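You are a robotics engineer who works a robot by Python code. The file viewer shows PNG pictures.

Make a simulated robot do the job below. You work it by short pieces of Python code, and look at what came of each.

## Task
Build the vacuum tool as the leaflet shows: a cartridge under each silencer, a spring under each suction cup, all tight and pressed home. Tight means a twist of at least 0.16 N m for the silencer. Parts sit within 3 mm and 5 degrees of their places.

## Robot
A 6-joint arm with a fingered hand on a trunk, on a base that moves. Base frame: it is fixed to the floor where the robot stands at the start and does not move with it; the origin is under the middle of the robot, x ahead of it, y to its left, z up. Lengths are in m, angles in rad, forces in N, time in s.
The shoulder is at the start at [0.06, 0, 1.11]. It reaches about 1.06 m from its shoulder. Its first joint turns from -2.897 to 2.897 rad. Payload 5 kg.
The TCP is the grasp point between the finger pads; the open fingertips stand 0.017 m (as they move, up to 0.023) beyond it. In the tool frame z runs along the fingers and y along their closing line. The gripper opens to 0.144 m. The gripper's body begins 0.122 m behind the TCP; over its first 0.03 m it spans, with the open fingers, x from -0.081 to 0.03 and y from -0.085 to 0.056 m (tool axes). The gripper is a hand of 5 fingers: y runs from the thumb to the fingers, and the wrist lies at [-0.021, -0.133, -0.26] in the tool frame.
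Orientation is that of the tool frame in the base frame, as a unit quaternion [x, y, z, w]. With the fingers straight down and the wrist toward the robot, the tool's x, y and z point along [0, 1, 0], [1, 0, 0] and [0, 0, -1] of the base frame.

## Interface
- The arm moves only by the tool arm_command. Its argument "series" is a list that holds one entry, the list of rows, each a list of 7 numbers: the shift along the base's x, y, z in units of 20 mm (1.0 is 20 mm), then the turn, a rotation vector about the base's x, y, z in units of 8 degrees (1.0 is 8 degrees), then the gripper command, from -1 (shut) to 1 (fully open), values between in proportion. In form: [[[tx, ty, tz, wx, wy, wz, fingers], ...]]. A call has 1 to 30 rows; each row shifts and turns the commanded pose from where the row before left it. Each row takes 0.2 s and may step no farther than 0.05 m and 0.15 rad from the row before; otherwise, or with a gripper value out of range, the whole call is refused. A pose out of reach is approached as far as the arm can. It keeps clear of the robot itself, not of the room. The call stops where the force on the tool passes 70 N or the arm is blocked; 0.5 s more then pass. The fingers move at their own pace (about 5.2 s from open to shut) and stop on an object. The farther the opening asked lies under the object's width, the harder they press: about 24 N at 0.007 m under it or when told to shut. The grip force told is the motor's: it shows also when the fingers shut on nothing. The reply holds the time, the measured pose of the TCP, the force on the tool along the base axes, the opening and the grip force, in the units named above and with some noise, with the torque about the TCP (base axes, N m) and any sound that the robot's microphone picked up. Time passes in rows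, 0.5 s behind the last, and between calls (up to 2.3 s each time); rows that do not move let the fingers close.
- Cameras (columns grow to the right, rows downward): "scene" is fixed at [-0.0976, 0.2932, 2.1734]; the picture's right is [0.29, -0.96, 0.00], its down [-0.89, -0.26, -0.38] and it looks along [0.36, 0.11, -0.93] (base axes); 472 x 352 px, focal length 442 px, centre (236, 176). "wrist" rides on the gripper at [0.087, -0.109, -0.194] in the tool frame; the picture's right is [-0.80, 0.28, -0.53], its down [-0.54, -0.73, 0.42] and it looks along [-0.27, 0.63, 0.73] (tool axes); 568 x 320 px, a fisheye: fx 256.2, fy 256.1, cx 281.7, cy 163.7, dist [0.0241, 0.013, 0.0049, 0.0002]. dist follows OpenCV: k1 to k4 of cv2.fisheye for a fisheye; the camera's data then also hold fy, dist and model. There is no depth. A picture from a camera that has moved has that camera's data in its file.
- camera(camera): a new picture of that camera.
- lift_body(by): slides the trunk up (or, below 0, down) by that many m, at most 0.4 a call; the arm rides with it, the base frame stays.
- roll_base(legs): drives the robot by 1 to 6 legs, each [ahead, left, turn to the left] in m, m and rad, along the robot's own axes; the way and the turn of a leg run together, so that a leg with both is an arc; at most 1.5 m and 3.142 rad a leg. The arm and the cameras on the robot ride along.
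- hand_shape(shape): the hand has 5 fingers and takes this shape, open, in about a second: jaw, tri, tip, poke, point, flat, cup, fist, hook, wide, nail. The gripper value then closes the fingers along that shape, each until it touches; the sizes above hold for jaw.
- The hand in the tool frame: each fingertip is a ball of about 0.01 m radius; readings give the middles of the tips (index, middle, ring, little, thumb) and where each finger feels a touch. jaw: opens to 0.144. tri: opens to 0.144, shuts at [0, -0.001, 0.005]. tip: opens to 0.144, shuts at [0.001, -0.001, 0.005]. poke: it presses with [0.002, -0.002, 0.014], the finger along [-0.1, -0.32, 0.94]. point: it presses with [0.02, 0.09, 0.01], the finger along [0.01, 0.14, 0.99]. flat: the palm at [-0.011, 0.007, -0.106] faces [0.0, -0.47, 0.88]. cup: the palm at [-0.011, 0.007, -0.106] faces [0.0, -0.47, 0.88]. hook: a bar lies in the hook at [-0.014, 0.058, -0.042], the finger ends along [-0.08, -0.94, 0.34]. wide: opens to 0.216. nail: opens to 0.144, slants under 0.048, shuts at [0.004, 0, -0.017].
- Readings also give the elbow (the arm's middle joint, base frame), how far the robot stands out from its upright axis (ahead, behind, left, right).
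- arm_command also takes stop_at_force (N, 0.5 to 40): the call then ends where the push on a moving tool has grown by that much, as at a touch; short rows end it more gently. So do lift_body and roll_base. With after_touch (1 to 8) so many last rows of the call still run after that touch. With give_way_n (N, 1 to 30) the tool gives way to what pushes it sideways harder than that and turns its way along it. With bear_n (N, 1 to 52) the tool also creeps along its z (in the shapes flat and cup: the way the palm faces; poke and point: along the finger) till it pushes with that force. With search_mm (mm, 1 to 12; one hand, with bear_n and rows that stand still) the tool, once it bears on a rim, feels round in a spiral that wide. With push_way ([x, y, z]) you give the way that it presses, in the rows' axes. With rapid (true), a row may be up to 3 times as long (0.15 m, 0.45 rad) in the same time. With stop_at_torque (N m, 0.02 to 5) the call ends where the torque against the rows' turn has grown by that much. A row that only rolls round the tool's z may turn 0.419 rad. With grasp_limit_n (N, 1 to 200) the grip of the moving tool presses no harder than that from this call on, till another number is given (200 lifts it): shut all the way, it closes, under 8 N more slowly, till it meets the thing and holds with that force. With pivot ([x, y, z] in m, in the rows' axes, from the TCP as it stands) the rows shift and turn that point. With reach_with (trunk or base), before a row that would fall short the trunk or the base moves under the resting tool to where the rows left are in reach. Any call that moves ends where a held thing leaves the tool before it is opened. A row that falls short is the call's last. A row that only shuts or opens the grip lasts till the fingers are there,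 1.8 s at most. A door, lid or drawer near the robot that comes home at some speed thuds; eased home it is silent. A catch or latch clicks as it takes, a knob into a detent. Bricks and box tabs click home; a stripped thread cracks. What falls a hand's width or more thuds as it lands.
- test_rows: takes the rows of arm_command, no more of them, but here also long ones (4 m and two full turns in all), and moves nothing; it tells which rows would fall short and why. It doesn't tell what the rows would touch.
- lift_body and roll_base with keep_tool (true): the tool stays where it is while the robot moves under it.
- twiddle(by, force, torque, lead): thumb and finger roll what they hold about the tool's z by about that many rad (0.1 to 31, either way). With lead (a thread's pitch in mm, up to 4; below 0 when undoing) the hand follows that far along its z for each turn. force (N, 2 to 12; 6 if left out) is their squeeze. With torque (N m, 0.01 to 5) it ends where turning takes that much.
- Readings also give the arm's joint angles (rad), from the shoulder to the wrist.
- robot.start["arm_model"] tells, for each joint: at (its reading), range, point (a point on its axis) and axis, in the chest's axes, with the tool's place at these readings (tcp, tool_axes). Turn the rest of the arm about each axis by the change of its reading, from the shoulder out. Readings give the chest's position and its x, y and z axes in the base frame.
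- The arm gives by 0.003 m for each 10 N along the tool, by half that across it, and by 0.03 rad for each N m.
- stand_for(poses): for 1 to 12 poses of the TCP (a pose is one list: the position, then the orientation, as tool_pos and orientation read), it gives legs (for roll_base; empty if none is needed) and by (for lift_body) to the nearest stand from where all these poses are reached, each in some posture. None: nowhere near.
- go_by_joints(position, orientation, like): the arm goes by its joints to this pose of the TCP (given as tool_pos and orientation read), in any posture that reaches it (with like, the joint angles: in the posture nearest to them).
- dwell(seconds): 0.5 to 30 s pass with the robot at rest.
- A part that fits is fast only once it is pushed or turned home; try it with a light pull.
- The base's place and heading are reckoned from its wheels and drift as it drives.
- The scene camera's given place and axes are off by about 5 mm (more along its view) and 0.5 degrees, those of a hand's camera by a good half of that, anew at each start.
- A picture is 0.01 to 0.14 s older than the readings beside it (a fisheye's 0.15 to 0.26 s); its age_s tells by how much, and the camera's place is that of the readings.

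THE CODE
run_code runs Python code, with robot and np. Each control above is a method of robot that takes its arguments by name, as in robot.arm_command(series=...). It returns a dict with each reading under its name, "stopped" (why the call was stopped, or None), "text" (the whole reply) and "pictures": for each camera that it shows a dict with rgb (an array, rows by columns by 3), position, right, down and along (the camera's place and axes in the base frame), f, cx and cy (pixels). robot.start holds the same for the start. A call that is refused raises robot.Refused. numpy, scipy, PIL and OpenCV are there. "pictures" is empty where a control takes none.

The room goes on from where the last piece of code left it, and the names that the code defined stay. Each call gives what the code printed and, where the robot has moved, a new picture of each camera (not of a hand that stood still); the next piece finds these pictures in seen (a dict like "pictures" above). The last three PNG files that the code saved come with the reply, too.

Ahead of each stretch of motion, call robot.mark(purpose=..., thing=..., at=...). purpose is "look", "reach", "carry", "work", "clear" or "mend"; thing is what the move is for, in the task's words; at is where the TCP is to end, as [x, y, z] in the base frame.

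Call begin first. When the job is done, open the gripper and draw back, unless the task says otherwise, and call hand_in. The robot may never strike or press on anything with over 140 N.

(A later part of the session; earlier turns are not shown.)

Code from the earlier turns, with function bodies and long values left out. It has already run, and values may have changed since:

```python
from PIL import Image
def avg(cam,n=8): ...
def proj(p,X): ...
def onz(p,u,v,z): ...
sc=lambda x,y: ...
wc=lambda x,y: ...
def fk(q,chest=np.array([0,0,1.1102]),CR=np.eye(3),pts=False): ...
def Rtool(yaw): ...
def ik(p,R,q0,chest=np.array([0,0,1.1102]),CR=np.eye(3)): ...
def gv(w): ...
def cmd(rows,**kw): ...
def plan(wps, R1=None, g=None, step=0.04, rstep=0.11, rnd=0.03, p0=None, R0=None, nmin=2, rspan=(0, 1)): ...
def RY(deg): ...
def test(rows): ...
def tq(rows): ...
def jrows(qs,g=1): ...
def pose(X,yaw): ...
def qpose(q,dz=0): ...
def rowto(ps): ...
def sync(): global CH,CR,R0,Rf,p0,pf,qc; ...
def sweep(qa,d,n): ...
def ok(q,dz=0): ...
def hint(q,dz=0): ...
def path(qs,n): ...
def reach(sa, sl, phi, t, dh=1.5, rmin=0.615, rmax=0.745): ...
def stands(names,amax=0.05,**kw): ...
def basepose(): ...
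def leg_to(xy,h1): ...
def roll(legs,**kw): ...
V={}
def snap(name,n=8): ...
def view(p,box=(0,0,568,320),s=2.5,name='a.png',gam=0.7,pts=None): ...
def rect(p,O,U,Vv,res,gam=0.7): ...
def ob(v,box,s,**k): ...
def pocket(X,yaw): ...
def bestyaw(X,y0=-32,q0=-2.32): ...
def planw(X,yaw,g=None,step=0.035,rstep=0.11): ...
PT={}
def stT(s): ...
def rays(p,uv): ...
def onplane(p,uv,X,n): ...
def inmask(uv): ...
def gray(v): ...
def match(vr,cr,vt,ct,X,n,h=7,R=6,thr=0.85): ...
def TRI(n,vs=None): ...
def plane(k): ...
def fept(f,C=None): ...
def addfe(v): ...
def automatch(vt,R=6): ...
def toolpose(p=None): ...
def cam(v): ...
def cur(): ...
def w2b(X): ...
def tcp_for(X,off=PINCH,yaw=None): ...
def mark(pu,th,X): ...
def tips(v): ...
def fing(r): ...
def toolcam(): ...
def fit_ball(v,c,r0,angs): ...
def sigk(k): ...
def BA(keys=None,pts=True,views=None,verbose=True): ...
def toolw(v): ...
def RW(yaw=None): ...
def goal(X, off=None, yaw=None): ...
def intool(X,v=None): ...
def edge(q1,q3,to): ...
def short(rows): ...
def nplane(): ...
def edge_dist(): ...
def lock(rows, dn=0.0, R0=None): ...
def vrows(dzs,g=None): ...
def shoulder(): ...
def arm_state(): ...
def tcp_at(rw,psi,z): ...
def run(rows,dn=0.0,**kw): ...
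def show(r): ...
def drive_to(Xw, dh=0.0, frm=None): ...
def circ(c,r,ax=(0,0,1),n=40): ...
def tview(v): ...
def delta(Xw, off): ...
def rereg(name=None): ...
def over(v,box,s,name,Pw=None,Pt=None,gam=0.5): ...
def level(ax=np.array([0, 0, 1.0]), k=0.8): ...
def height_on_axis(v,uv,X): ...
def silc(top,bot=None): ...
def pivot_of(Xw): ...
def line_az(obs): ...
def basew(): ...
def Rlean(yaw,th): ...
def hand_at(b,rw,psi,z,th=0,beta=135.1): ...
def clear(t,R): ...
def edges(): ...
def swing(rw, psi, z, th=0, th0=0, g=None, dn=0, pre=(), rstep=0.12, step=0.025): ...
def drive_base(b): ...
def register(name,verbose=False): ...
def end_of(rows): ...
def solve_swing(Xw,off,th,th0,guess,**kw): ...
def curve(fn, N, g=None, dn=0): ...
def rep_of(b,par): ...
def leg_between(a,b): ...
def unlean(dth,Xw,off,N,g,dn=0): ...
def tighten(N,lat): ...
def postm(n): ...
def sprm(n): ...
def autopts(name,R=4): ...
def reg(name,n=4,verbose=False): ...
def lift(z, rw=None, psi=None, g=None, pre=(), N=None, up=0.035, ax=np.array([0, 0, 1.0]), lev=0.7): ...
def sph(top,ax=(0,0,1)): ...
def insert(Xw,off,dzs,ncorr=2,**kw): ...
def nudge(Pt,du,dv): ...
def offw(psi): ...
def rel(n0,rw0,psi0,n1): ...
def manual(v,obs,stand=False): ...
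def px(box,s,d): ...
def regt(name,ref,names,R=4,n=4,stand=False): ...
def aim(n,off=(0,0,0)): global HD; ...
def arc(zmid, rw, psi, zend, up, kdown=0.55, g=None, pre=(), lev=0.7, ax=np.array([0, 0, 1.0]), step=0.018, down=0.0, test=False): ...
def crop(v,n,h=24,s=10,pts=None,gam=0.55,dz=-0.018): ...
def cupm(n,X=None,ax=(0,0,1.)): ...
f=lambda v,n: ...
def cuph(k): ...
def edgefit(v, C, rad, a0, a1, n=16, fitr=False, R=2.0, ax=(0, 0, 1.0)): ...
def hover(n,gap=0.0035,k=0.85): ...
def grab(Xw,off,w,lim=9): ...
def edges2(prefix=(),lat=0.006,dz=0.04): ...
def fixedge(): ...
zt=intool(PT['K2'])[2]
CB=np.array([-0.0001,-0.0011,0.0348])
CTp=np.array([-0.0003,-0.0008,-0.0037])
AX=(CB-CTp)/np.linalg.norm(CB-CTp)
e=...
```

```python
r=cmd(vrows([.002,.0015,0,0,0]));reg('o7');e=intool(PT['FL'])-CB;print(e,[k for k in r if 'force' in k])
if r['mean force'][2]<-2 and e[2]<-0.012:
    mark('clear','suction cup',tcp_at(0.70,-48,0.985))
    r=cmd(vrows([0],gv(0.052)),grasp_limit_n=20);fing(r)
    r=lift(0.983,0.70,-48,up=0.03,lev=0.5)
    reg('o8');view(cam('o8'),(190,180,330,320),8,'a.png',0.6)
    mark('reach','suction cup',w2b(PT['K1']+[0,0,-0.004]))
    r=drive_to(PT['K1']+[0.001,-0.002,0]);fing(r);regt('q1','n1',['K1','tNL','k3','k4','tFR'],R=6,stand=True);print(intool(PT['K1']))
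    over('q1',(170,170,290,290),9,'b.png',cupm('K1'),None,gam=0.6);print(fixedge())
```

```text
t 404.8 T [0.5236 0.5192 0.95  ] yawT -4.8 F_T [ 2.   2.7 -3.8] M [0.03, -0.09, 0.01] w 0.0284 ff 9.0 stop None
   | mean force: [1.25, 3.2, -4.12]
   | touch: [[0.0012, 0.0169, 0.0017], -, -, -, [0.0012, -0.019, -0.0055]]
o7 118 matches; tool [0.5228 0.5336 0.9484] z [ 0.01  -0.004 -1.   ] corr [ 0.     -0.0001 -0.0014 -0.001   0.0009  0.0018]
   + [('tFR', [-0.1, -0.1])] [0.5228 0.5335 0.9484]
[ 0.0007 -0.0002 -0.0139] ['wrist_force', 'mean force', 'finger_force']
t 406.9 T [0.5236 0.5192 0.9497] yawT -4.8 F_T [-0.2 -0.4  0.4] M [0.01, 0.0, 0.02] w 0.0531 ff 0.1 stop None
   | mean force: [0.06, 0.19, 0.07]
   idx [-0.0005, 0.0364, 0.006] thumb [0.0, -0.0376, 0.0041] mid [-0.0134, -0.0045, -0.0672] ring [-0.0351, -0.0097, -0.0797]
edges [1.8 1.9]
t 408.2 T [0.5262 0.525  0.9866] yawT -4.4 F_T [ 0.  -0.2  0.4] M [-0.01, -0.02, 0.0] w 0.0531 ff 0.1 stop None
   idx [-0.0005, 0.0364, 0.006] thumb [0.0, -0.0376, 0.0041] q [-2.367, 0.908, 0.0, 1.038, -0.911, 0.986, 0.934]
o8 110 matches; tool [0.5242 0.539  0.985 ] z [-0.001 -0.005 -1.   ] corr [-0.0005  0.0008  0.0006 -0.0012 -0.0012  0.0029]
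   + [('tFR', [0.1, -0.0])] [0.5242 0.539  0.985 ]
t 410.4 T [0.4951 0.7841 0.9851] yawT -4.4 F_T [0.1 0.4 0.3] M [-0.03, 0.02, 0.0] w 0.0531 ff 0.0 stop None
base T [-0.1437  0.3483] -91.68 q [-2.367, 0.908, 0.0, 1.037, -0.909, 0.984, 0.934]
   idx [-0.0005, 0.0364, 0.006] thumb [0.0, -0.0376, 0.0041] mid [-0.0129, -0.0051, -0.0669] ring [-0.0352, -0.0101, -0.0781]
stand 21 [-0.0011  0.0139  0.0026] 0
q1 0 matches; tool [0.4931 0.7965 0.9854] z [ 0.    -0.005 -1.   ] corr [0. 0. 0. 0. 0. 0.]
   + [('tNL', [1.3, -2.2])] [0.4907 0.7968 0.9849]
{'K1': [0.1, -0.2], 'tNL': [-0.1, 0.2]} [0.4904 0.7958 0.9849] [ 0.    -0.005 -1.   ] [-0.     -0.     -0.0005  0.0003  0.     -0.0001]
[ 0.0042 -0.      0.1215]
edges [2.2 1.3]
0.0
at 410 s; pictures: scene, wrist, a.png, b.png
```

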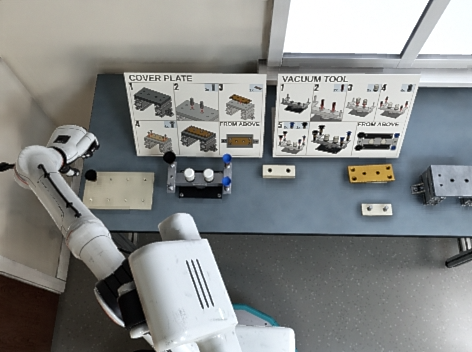

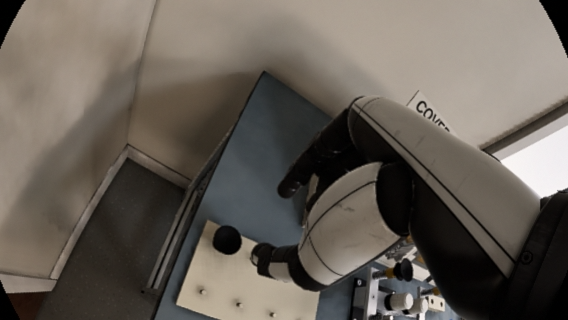

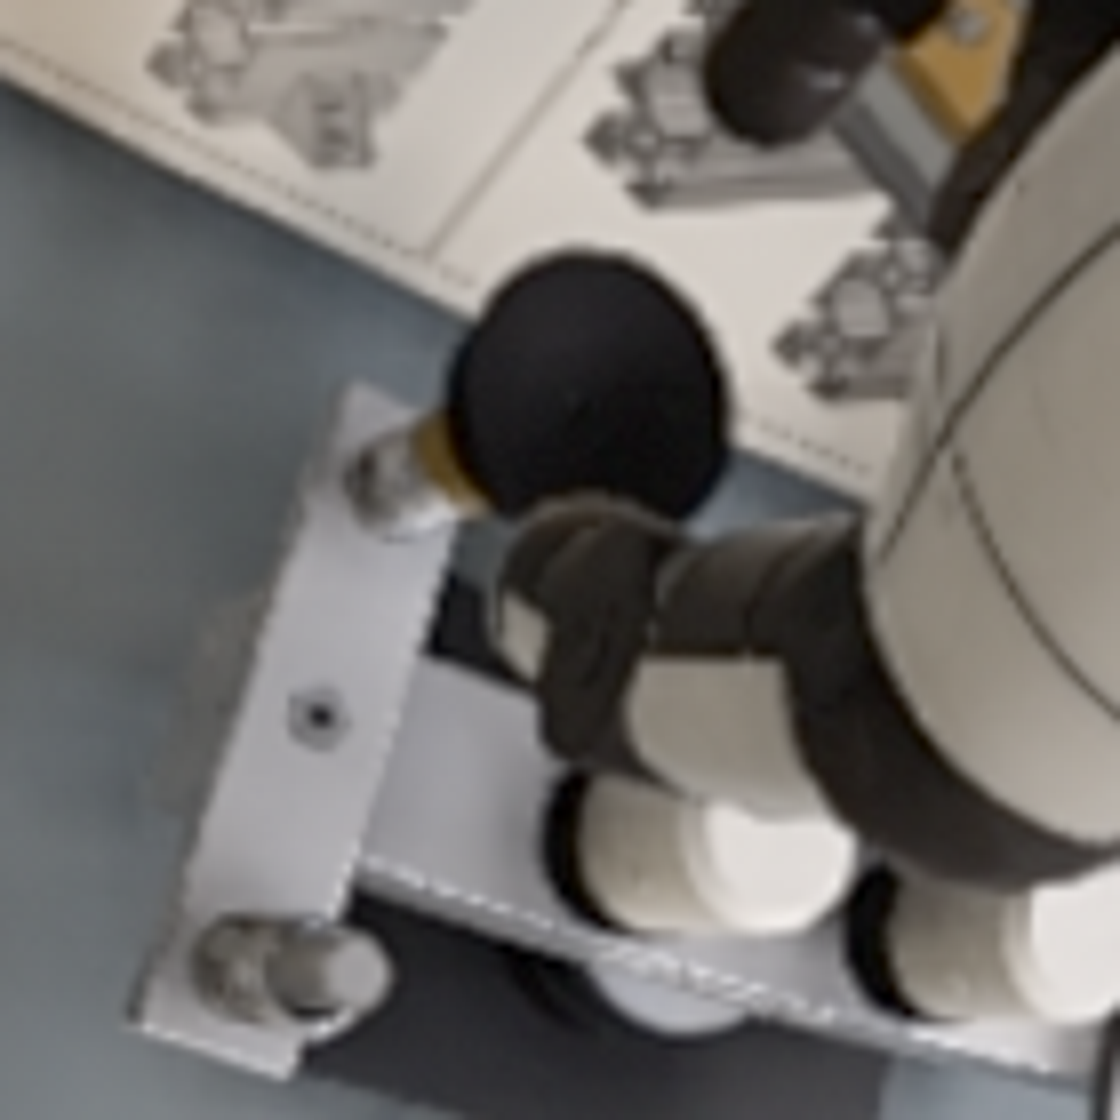

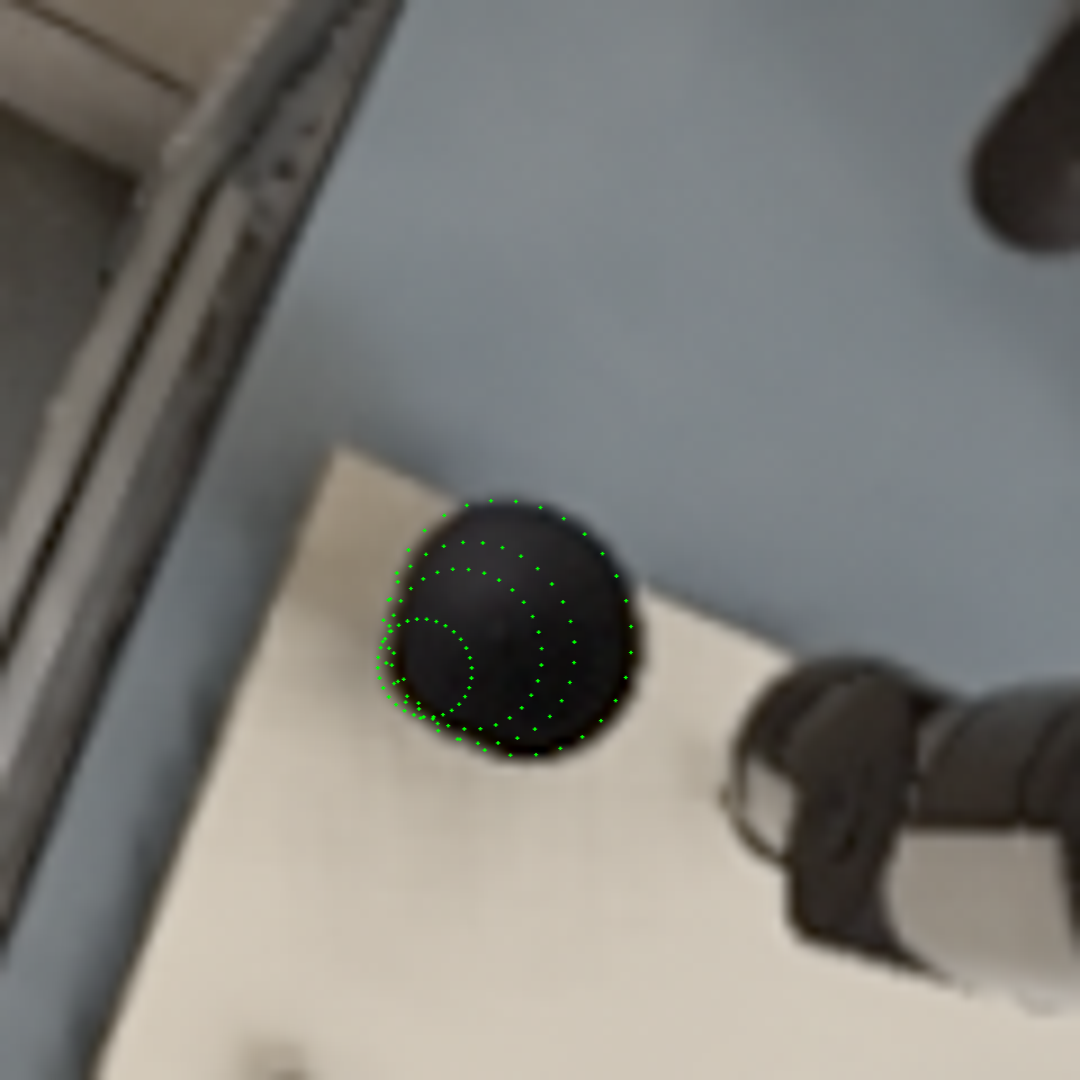

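```python
u=proj(cam('q1'),PT['K1']);Xs=onz(cam('q1'),u[0]+1.0,u[1]+0.3,PT['K1'][2])
X=cur()[0]+delta(Xs,np.array([0.0013,-0.0013,-0.003]))
r=run(plan([X],level(k=0.5),None,step=0.02),fixedge())
reg('q2');print(intool(PT['K1']));zt=intool(PT['K1'])[2]
fb=edgefit('q2',[0,0,zt+0.0385],0.0087,90,215);ft=edgefit('q2',[0,0,zt],0.0196,300,440,fitr=True);print(fb,ft)
over('q2',(230,180,310,260),14,'b.png',cupm('K1'),None,gam=0.5)
```

```text
edges [2.2 1.3]
t 412.6 T [0.4965 0.7851 0.8606] yawT -4.8 F_T [-0.4 -0.9  0.8] M [-0.02, -0.01, -0.01] w 0.0531 ff 0.1 stop None
   idx [-0.0005, 0.0364, 0.006] thumb [0.0, -0.0376, 0.0041] q [-2.367, 1.086, 0.0, 1.037, -0.984, 0.826, 1.155]
q2 23 matches; tool [0.4924 0.799  0.8589] z [-0.003 -0.001 -1.   ] corr [ 0.0002  0.0018 -0.0023 -0.0011  0.0052  0.0102]
[ 0.0003 -0.0018 -0.0044]
(array([ 0.0002, -0.0004,  0.0341]), 0.0087, np.float64(0.11), 16) (array([ 0.0001, -0.0005, -0.0044]), np.float64(0.019697518992473382), np.float64(0.14), 16)
at 413 s; pictures: scene, wrist, b.png
```

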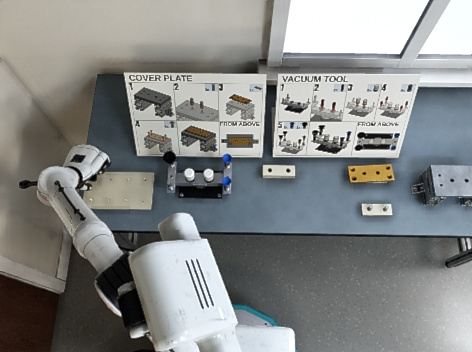

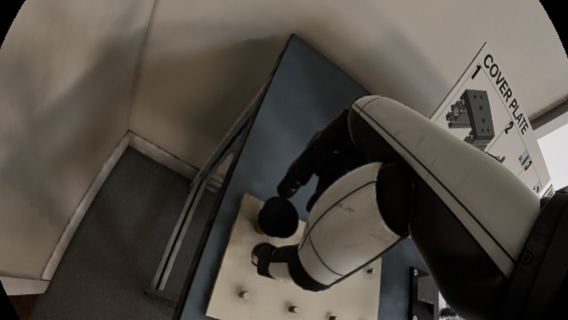

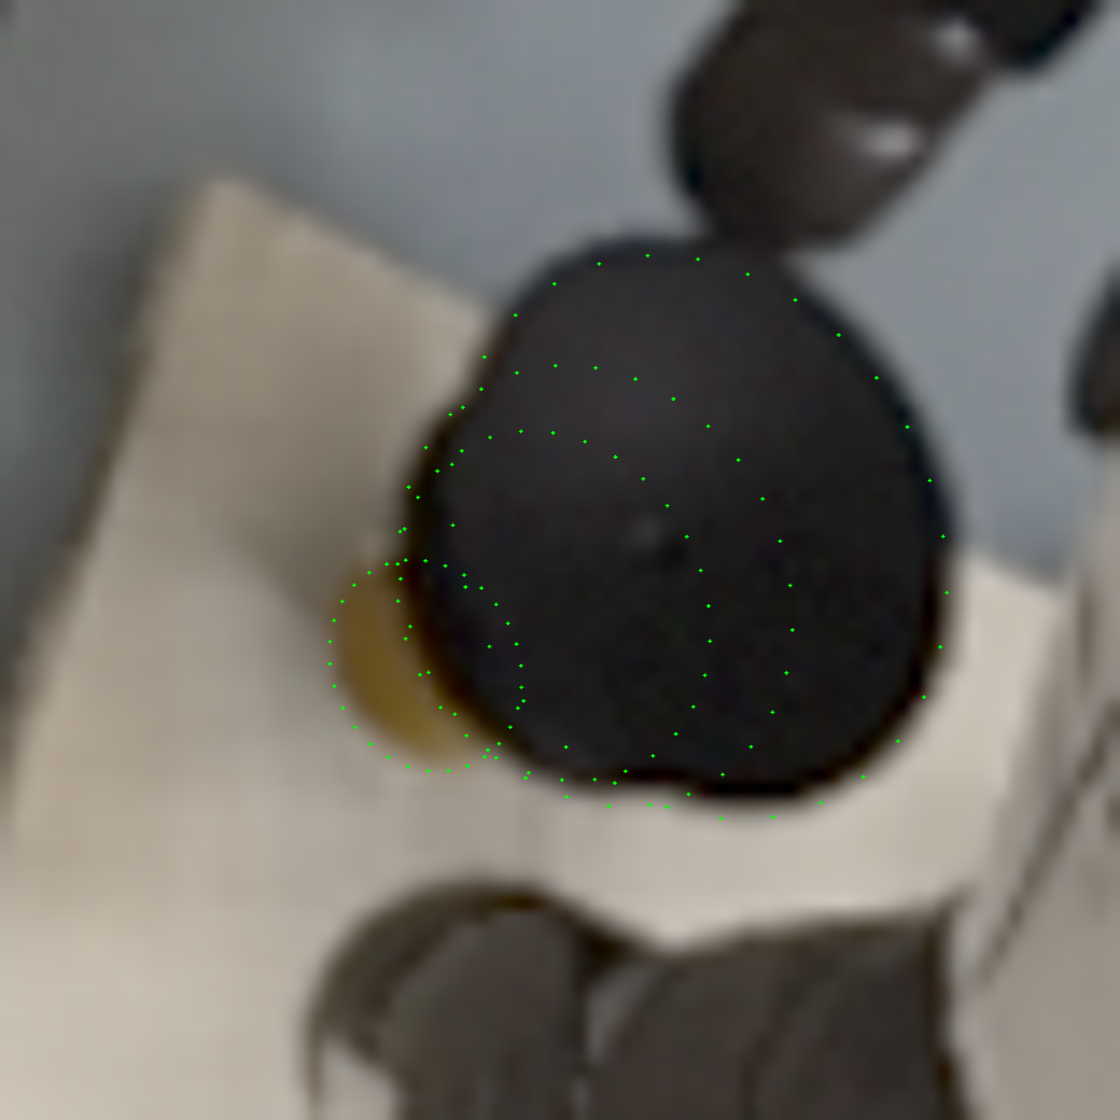

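```python
r=cmd(vrows([0],gv(0.023)),grasp_limit_n=9);fing(r)
if r['finger_force']>6 and abs(r['fingertips'][0][0])<0.003:
    mark('carry','suction cup',w2b(PT['NL']+[0,0,0.021]))
    r=lift(0.982,0.70,-48,pre=[0.003,0.005],up=0.05,lev=0.3)
    r=drive_to(PT['NL']+[-0.002,0.002,0]);reg('q3',8);print(intool(PT['NL']))
    CB=edgefit('q3',[0,-0.001,zt+0.0385],0.0087,125,215);CTp=edgefit('q3',[0,-0.001,zt],0.0196,325,400);print(CB,CTp);CB=CB[0];CTp=CTp[0]
    over('q3',(230,180,310,260),14,'b.png',postm('NL'),cuph('K'),gam=0.5)
```

```text
t 413.9 T [0.4969 0.7838 0.8604] yawT -4.8 F_T [ 1.   0.1 -0.5] M [0.01, 0.02, -0.02] w 0.0313 ff 9.1 stop None
   | mean force: [-0.04, 0.06, -0.14]
   | touch: [[0.0005, 0.0168, -0.0003], -, -, -, [0.001, -0.0175, 0.0]]
   idx [0.0013, 0.0219, 0.0046] thumb [0.001, -0.0239, 0.0034] mid [-0.0117, -0.0051, -0.0763] ring [-0.0348, -0.0102, -0.087]
edges [2.4 1. ]
t 416.5 T [0.496  0.7857 0.9844] yawT -4.3 F_T [-0.2  0.1  0.3] M [0.0, 0.02, 0.0] w 0.0313 ff 8.8 stop None
   | touch: [[0.001, 0.0171, -0.0017], -, -, -, [0.0015, -0.0189, -0.0016]]
   idx [0.0013, 0.0219, 0.0046] thumb [0.001, -0.0239, 0.0034] q [-2.368, 0.913, 0.0, 1.033, -0.911, 0.981, 0.939]
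t 418.5 T [0.4513 0.525  0.9818] yawT -4.3 F_T [0.4 0.3 0. ] M [-0.03, -0.01, -0.02] w 0.0313 ff 8.9 stop None
   | touch: [[0.001, 0.0179, -0.0012], -, -, -, [0.0011, -0.0183, -0.002]]
base T [-0.1882  0.0841] -91.68 q [-2.368, 0.916, 0.0, 1.03, -0.909, 0.981, 0.939]
stand 22 [-0.0029  0.0104  0.0032] 146
q3 145 matches; tool [0.4475 0.535  0.9826] z [ 0.001  0.    -1.   ] corr [ 0.     -0.      0.0006  0.0002  0.0002  0.0001]
   + [('tFR', [0.1, -0.1]), ('tNR', [0.1, 0.0]), ('tNL', [0.7, -0.5]), ('sL', [-0.3, -0.4])] [0.4475 0.5348 0.9827]
[-0.002  -0.0019  0.0552]
(array([-0.0003, -0.0009,  0.0341]), 0.0087, np.float64(0.15), 16) (array([-0.0011, -0.0001, -0.0044]), 0.0196, np.float64(0.17), 16)
at 419 s; pictures: scene, wrist, b.png
```

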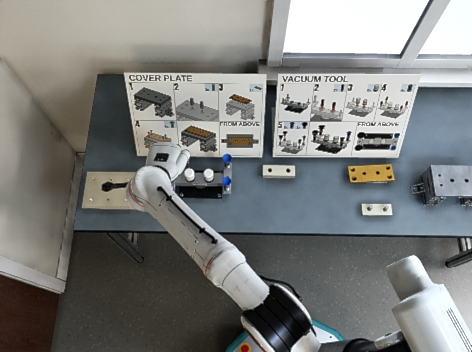

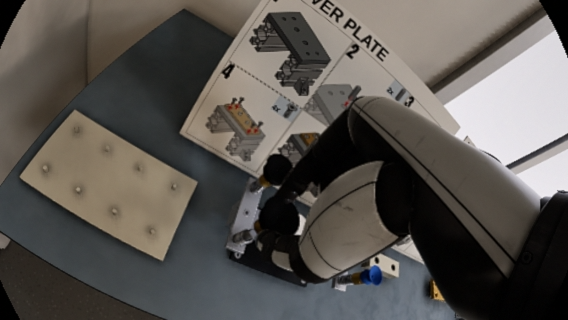

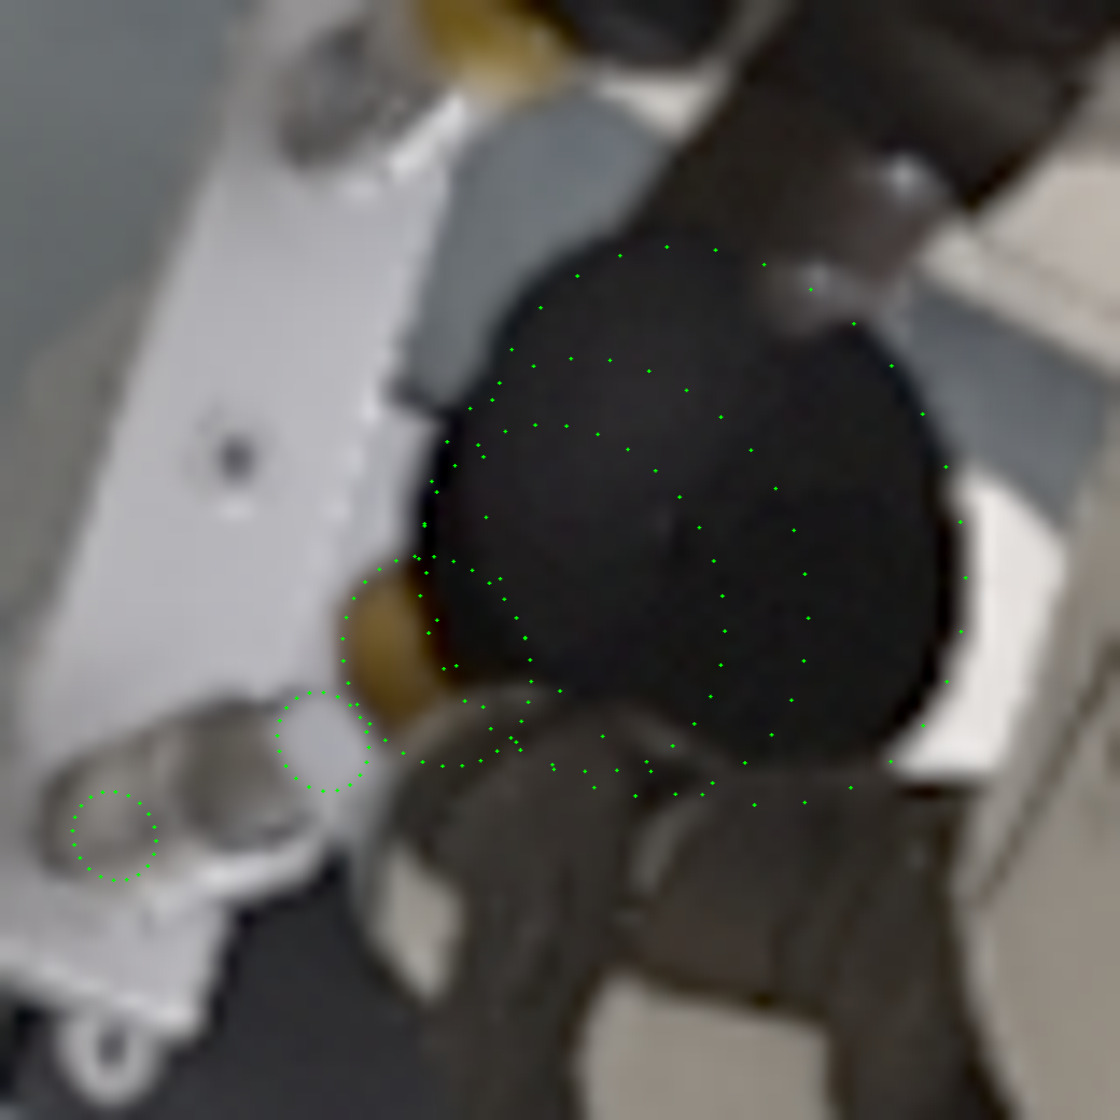

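```python
CB=np.array([0.0,-0.0011,0.0336]);CTp=np.array([-0.0002,-0.0002,-0.0049]);AX=(CB-CTp)/np.linalg.norm(CB-CTp)
r=hover('NL',gap=0.004,k=0.6);reg('q4');e=intool(PT['NL'])-CB;print(e,toolw('q4')[1]@AX)
over('q4',(230,180,310,260),14,'a.png',postm('NL'),cuph('K'),gam=0.5)
if np.hypot(*e[:2])<0.0015:
    mark('work','suction cup',cur()[0]+[0,0,-0.017])
    r=insert(PT['NL'],CB,[.001,.001]+[.0015]*14,stop_at_force=5)
    reg('q5');e=intool(PT['NL'])-CB;print(e)
    over('q5',(230,180,310,260),14,'b.png',postm('NL'),cuph('K'),gam=0.5)
```

```text
edges [3.5 2.2]
t 419.8 T [0.4495 0.5218 0.9665] yawT -2.7 F_T [-0.9 -0.2 -0.6] M [0.01, -0.01, -0.04] w 0.0313 ff 9.1 stop None
   | touch: [[0.0011, 0.0187, -0.002], -, -, -, [0.0007, -0.0187, -0.0024]]
   idx [0.0013, 0.0219, 0.0046] thumb [0.001, -0.0239, 0.0034] q [-2.368, 0.915, 0.0, 1.082, -0.932, 0.911, 0.988]
q4 145 matches; tool [0.4464 0.5328 0.9649] z [ 0.014 -0.004 -1.   ] corr [-0.0003 -0.0002  0.0003  0.001   0.0027  0.0007]
   + [('tFR', [0.2, 0.2]), ('tNR', [0.4, -0.1]), ('tNL', [0.4, -0.0]), ('sL', [-0.2, -0.5])] [0.4464 0.5328 0.9651]
[ 0.0003 -0.0003  0.004 ] [-0.0097  0.0028 -0.9999]
t 423.5 T [0.4489 0.5221 0.9487] yawT -2.2 F_T [-0.1 -1.2  2.7] M [0.0, -0.13, -0.02] w 0.0314 ff 9.1 stop stopped in row 16: the force on the tool changed by as much as was asked; the commanded pose now lies on the row's line, as far along as the tool got
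   | touch: [[0.0009, 0.0161, 0.0033], -, -, -, [0.0017, -0.0182, -0.0027]]
   | heard: snap
   | stopped in row 16: the force on the tool changed by as much as was asked; the commanded pose now lies on the row's line, as far along as the tool got
   idx [0.0013, 0.0219, 0.0046] thumb [0.001, -0.0239, 0.0034] q [-2.368, 0.934, 0.0, 1.093, -0.942, 0.878, 1.019]
q5 149 matches; tool [0.4464 0.5329 0.947 ] z [ 0.018 -0.004 -1.   ] corr [ 0.0005  0.0014 -0.001   0.0005  0.001   0.0023]
   + [('tFR', [0.2, 0.1]), ('tNR', [0.2, 0.3]), ('tNL', [0.4, 0.2])] [0.4464 0.533  0.9471]
[ 0.     -0.0001 -0.014 ]
at 423 s; pictures: scene, wrist, a.png, b.png
```

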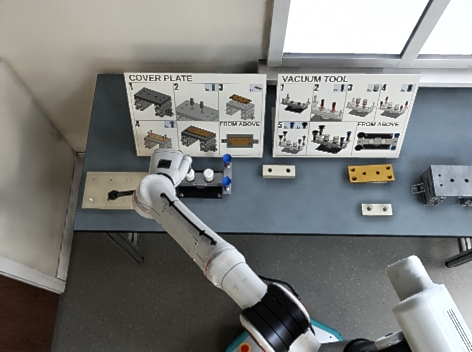

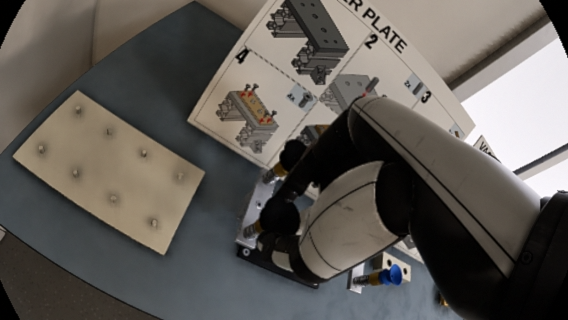

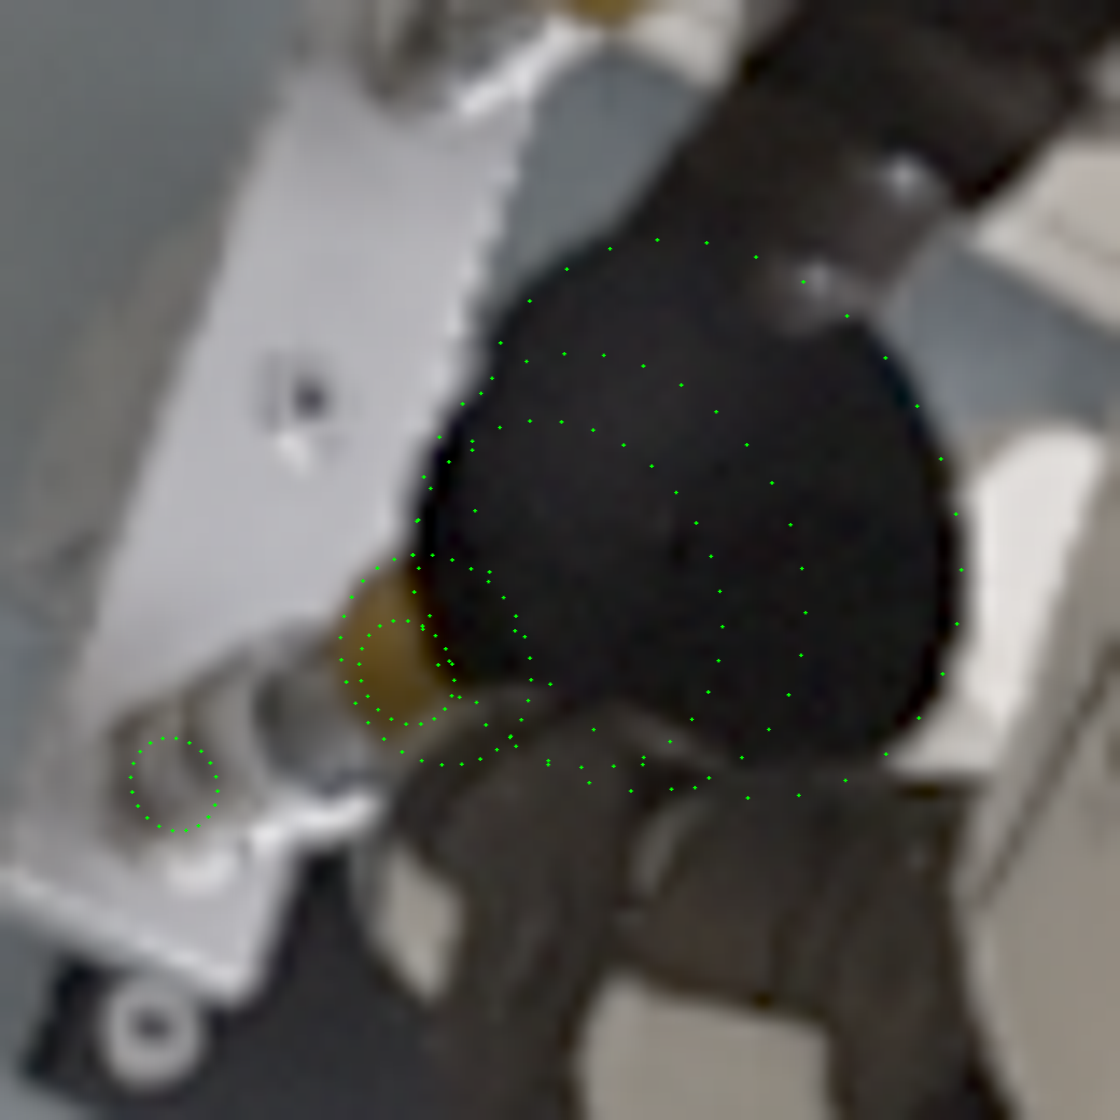

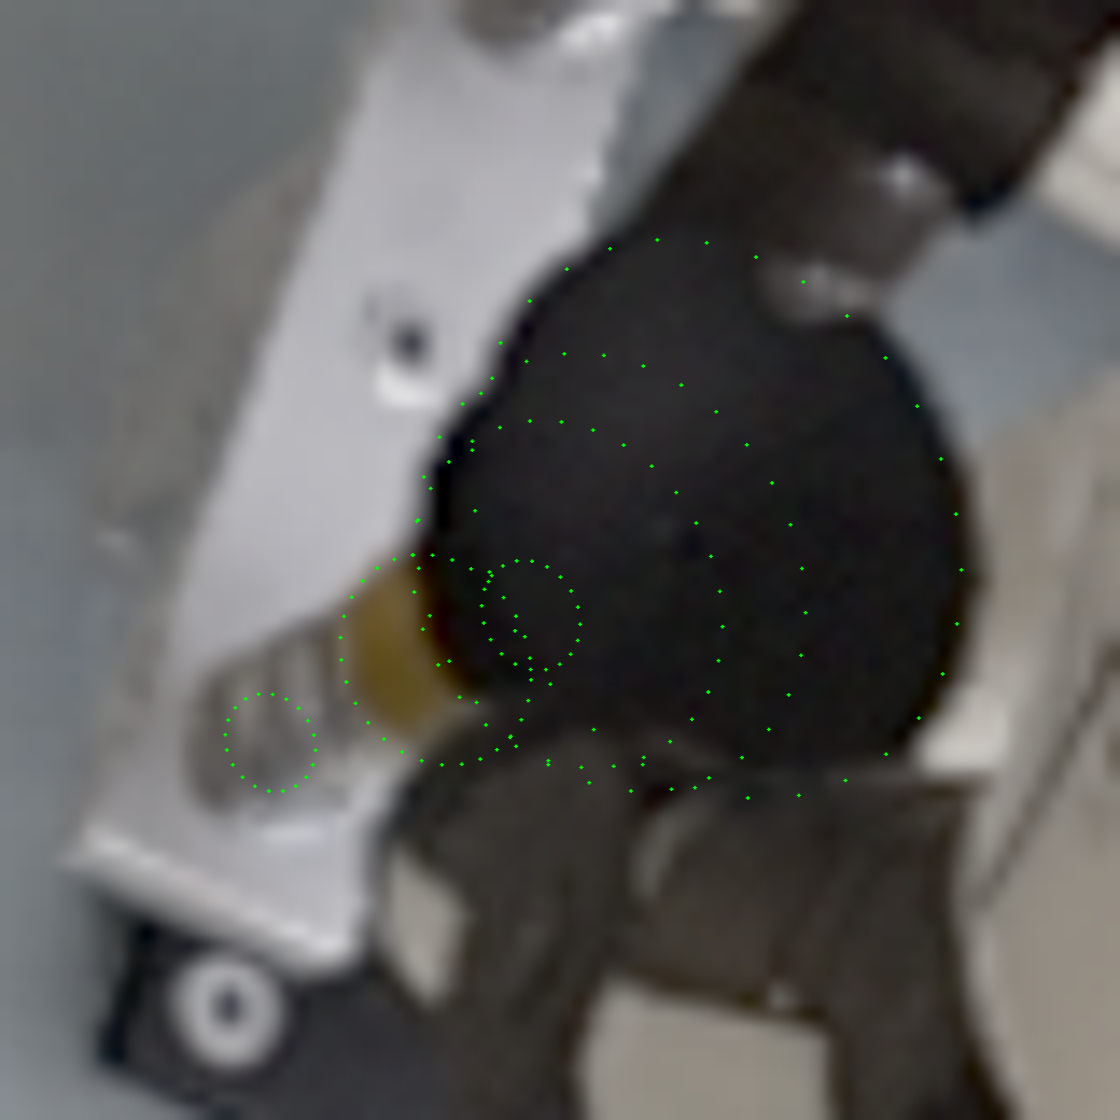

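```python
r=cmd(vrows([.002,.002,0,0,0]));reg('q6');e=intool(PT['NL'])-CB;print(e)
if r['mean force'][2]<-2 and e[2]<-0.012:
    mark('clear','suction cup',tcp_at(0.70,-48,1.0))
    r=cmd(vrows([0],gv(0.049)),grasp_limit_n=20);fing(r)
    r=lift(1.0,0.70,-48,up=0.035,lev=0.5);reg('q7')
fp=np.vstack([circ([-0.28,-0.15,0.0],0.34),circ([-0.235,-0.03,0.0],0.34)])
Image.fromarray(np.vstack([view(cam(v),(0,0,568,320),1.5,None,0.7,fp) for v in ('w0','t1','t2')])).save('a.png')
```

```text
t 424.5 T [0.4499 0.5218 0.9479] yawT -2.2 F_T [-0.3 -1.  -6.2] M [0.04, -0.1, -0.01] w 0.031 ff 9.1 stop None
   | mean force: [0.25, -0.46, -6.19]
   | touch: [[0.0014, 0.0169, 0.0024], -, -, -, [0.0012, -0.0189, -0.0047]]
q6 148 matches; tool [0.4462 0.5329 0.9478] z [ 0.017 -0.006 -1.   ] corr [ 0.0004  0.     -0.0005 -0.0012  0.0007  0.003 ]
   + [('tFR', [0.4, 0.1]), ('tNR', [0.3, 0.1]), ('tNL', [0.5, 0.0])] [0.4461 0.5329 0.9479]
[ 0.0001  0.0001 -0.0132]
t 427.3 T [0.4506 0.5208 0.9488] yawT -2.3 F_T [-0.1 -0.3  0. ] M [-0.01, -0.03, 0.0] w 0.0509 ff 0.1 stop None
   | mean force: [0.02, -0.3, 0.12]
   idx [0.0012, 0.0346, 0.005] thumb [-0.0003, -0.0352, 0.004] mid [-0.0128, -0.0057, -0.0679] ring [-0.0357, -0.0102, -0.0806]
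edges [2.5 1.1]
t 428.8 T [0.4499 0.5209 1.0042] yawT -4.1 F_T [-0.6 -0.7  0.3] M [0.0, -0.02, -0.03] w 0.0512 ff 0.0 stop None
   idx [0.0012, 0.0346, 0.005] thumb [-0.0003, -0.0352, 0.004] q [-2.368, 0.883, 0.0, 1.035, -0.909, 1.004, 0.908]
q7 146 matches; tool [0.4474 0.5333 1.0033] z [ 0.006 -0.005 -1.   ] corr [ 0.0015  0.0016 -0.0004 -0.0012  0.0002  0.0022]
   + [('tFR', [0.1, 0.0]), ('tNR', [0.1, 0.2]), ('tNL', [0.4, -0.3])] [0.4474 0.5333 1.0033]
at 429 s; pictures: scene, wrist, a.png
```

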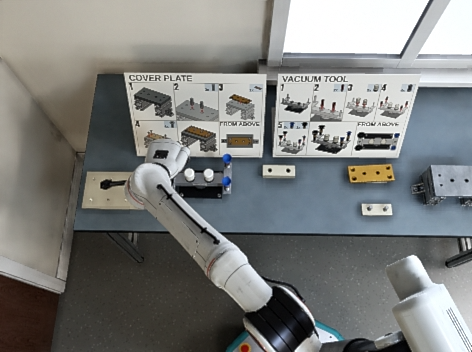

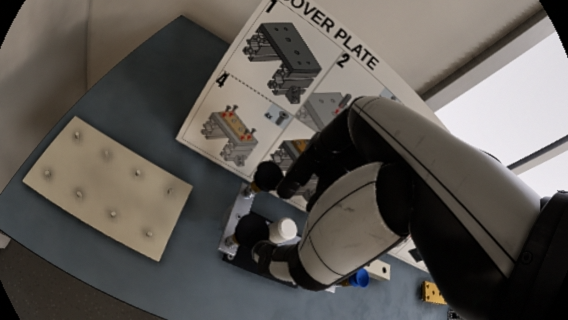

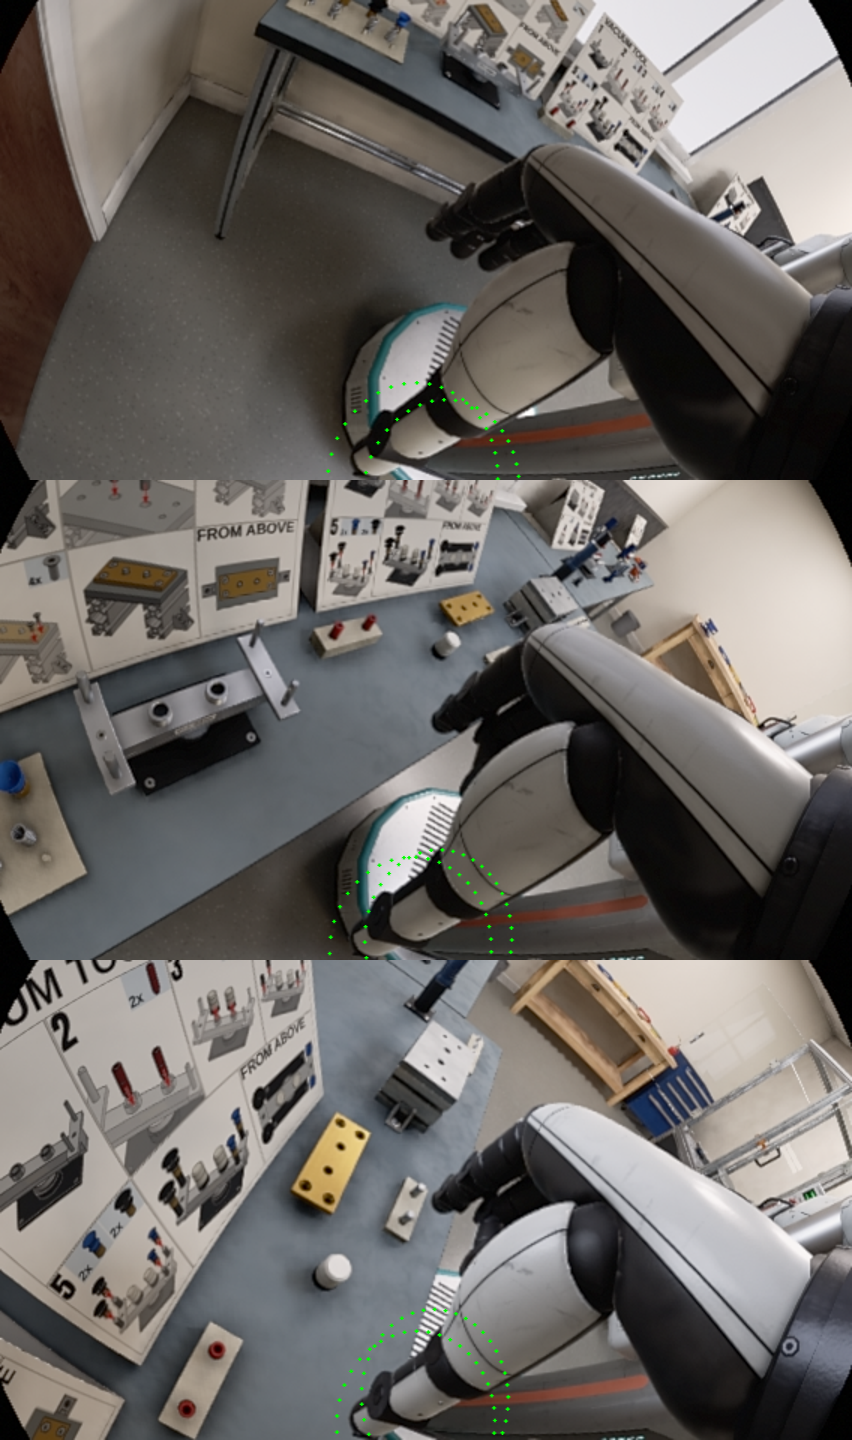

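```python
Xe=np.array([0.44,0.24,1.003]);mark('clear','vacuum tool',w2b(Xe))
r=drive_to(Xe);reg('z1',8)
M=[]
for n,k in (('FL','K'),('NL','K'),('FR','B'),('NR','B')): M+=cupm(k,np.r_[PT[n][:2],0.9143])[::3]+[circ(np.r_[PT[n][:2],0.8866],.008,n=20)]
u=proj(cam('z1'),np.vstack(M));x0,y0=np.maximum(0,u.min(0)-25).astype(int);x1,y1=(u.max(0)+25).astype(int)
over('z1',(x0,y0,x1,y1),6,'b.png',M,None,gam=0.55);view(cam('z1'),(x0,y0,x1,y1),6,'a.png',0.55)
s=avg('scene',6);a=view(s,(60,60,472,250),3,None,0.8);b=view(V['S'],(60,60,472,250),3,None,0.8);Image.fromarray(np.vstack([a,b])).save('c.png')
```

```text
t 431.1 T [0.4453 0.2252 1.0052] yawT -4.1 F_T [0.4 0.1 0. ] M [0.02, 0.02, 0.03] w 0.0512 ff 0.1 stop None
base T [-0.1923 -0.2115] -91.79 q [-2.368, 0.883, 0.0, 1.033, -0.909, 1.004, 0.908]
stand 23 [-0.0036  0.011   0.0059] 288
z1 283 matches; tool [0.444  0.2367 1.0026] z [ 0.007 -0.003 -1.   ] corr [ 0.      0.     -0.0008  0.0004  0.0004  0.    ]
   + [('tFR', [0.4, 0.2]), ('pNL', [-0.2, 0.0]), ('pNR', [0.4, 0.4])] [0.444  0.2368 1.0027]
at 431 s; pictures: scene, wrist, b.png, a.png, c.png
```

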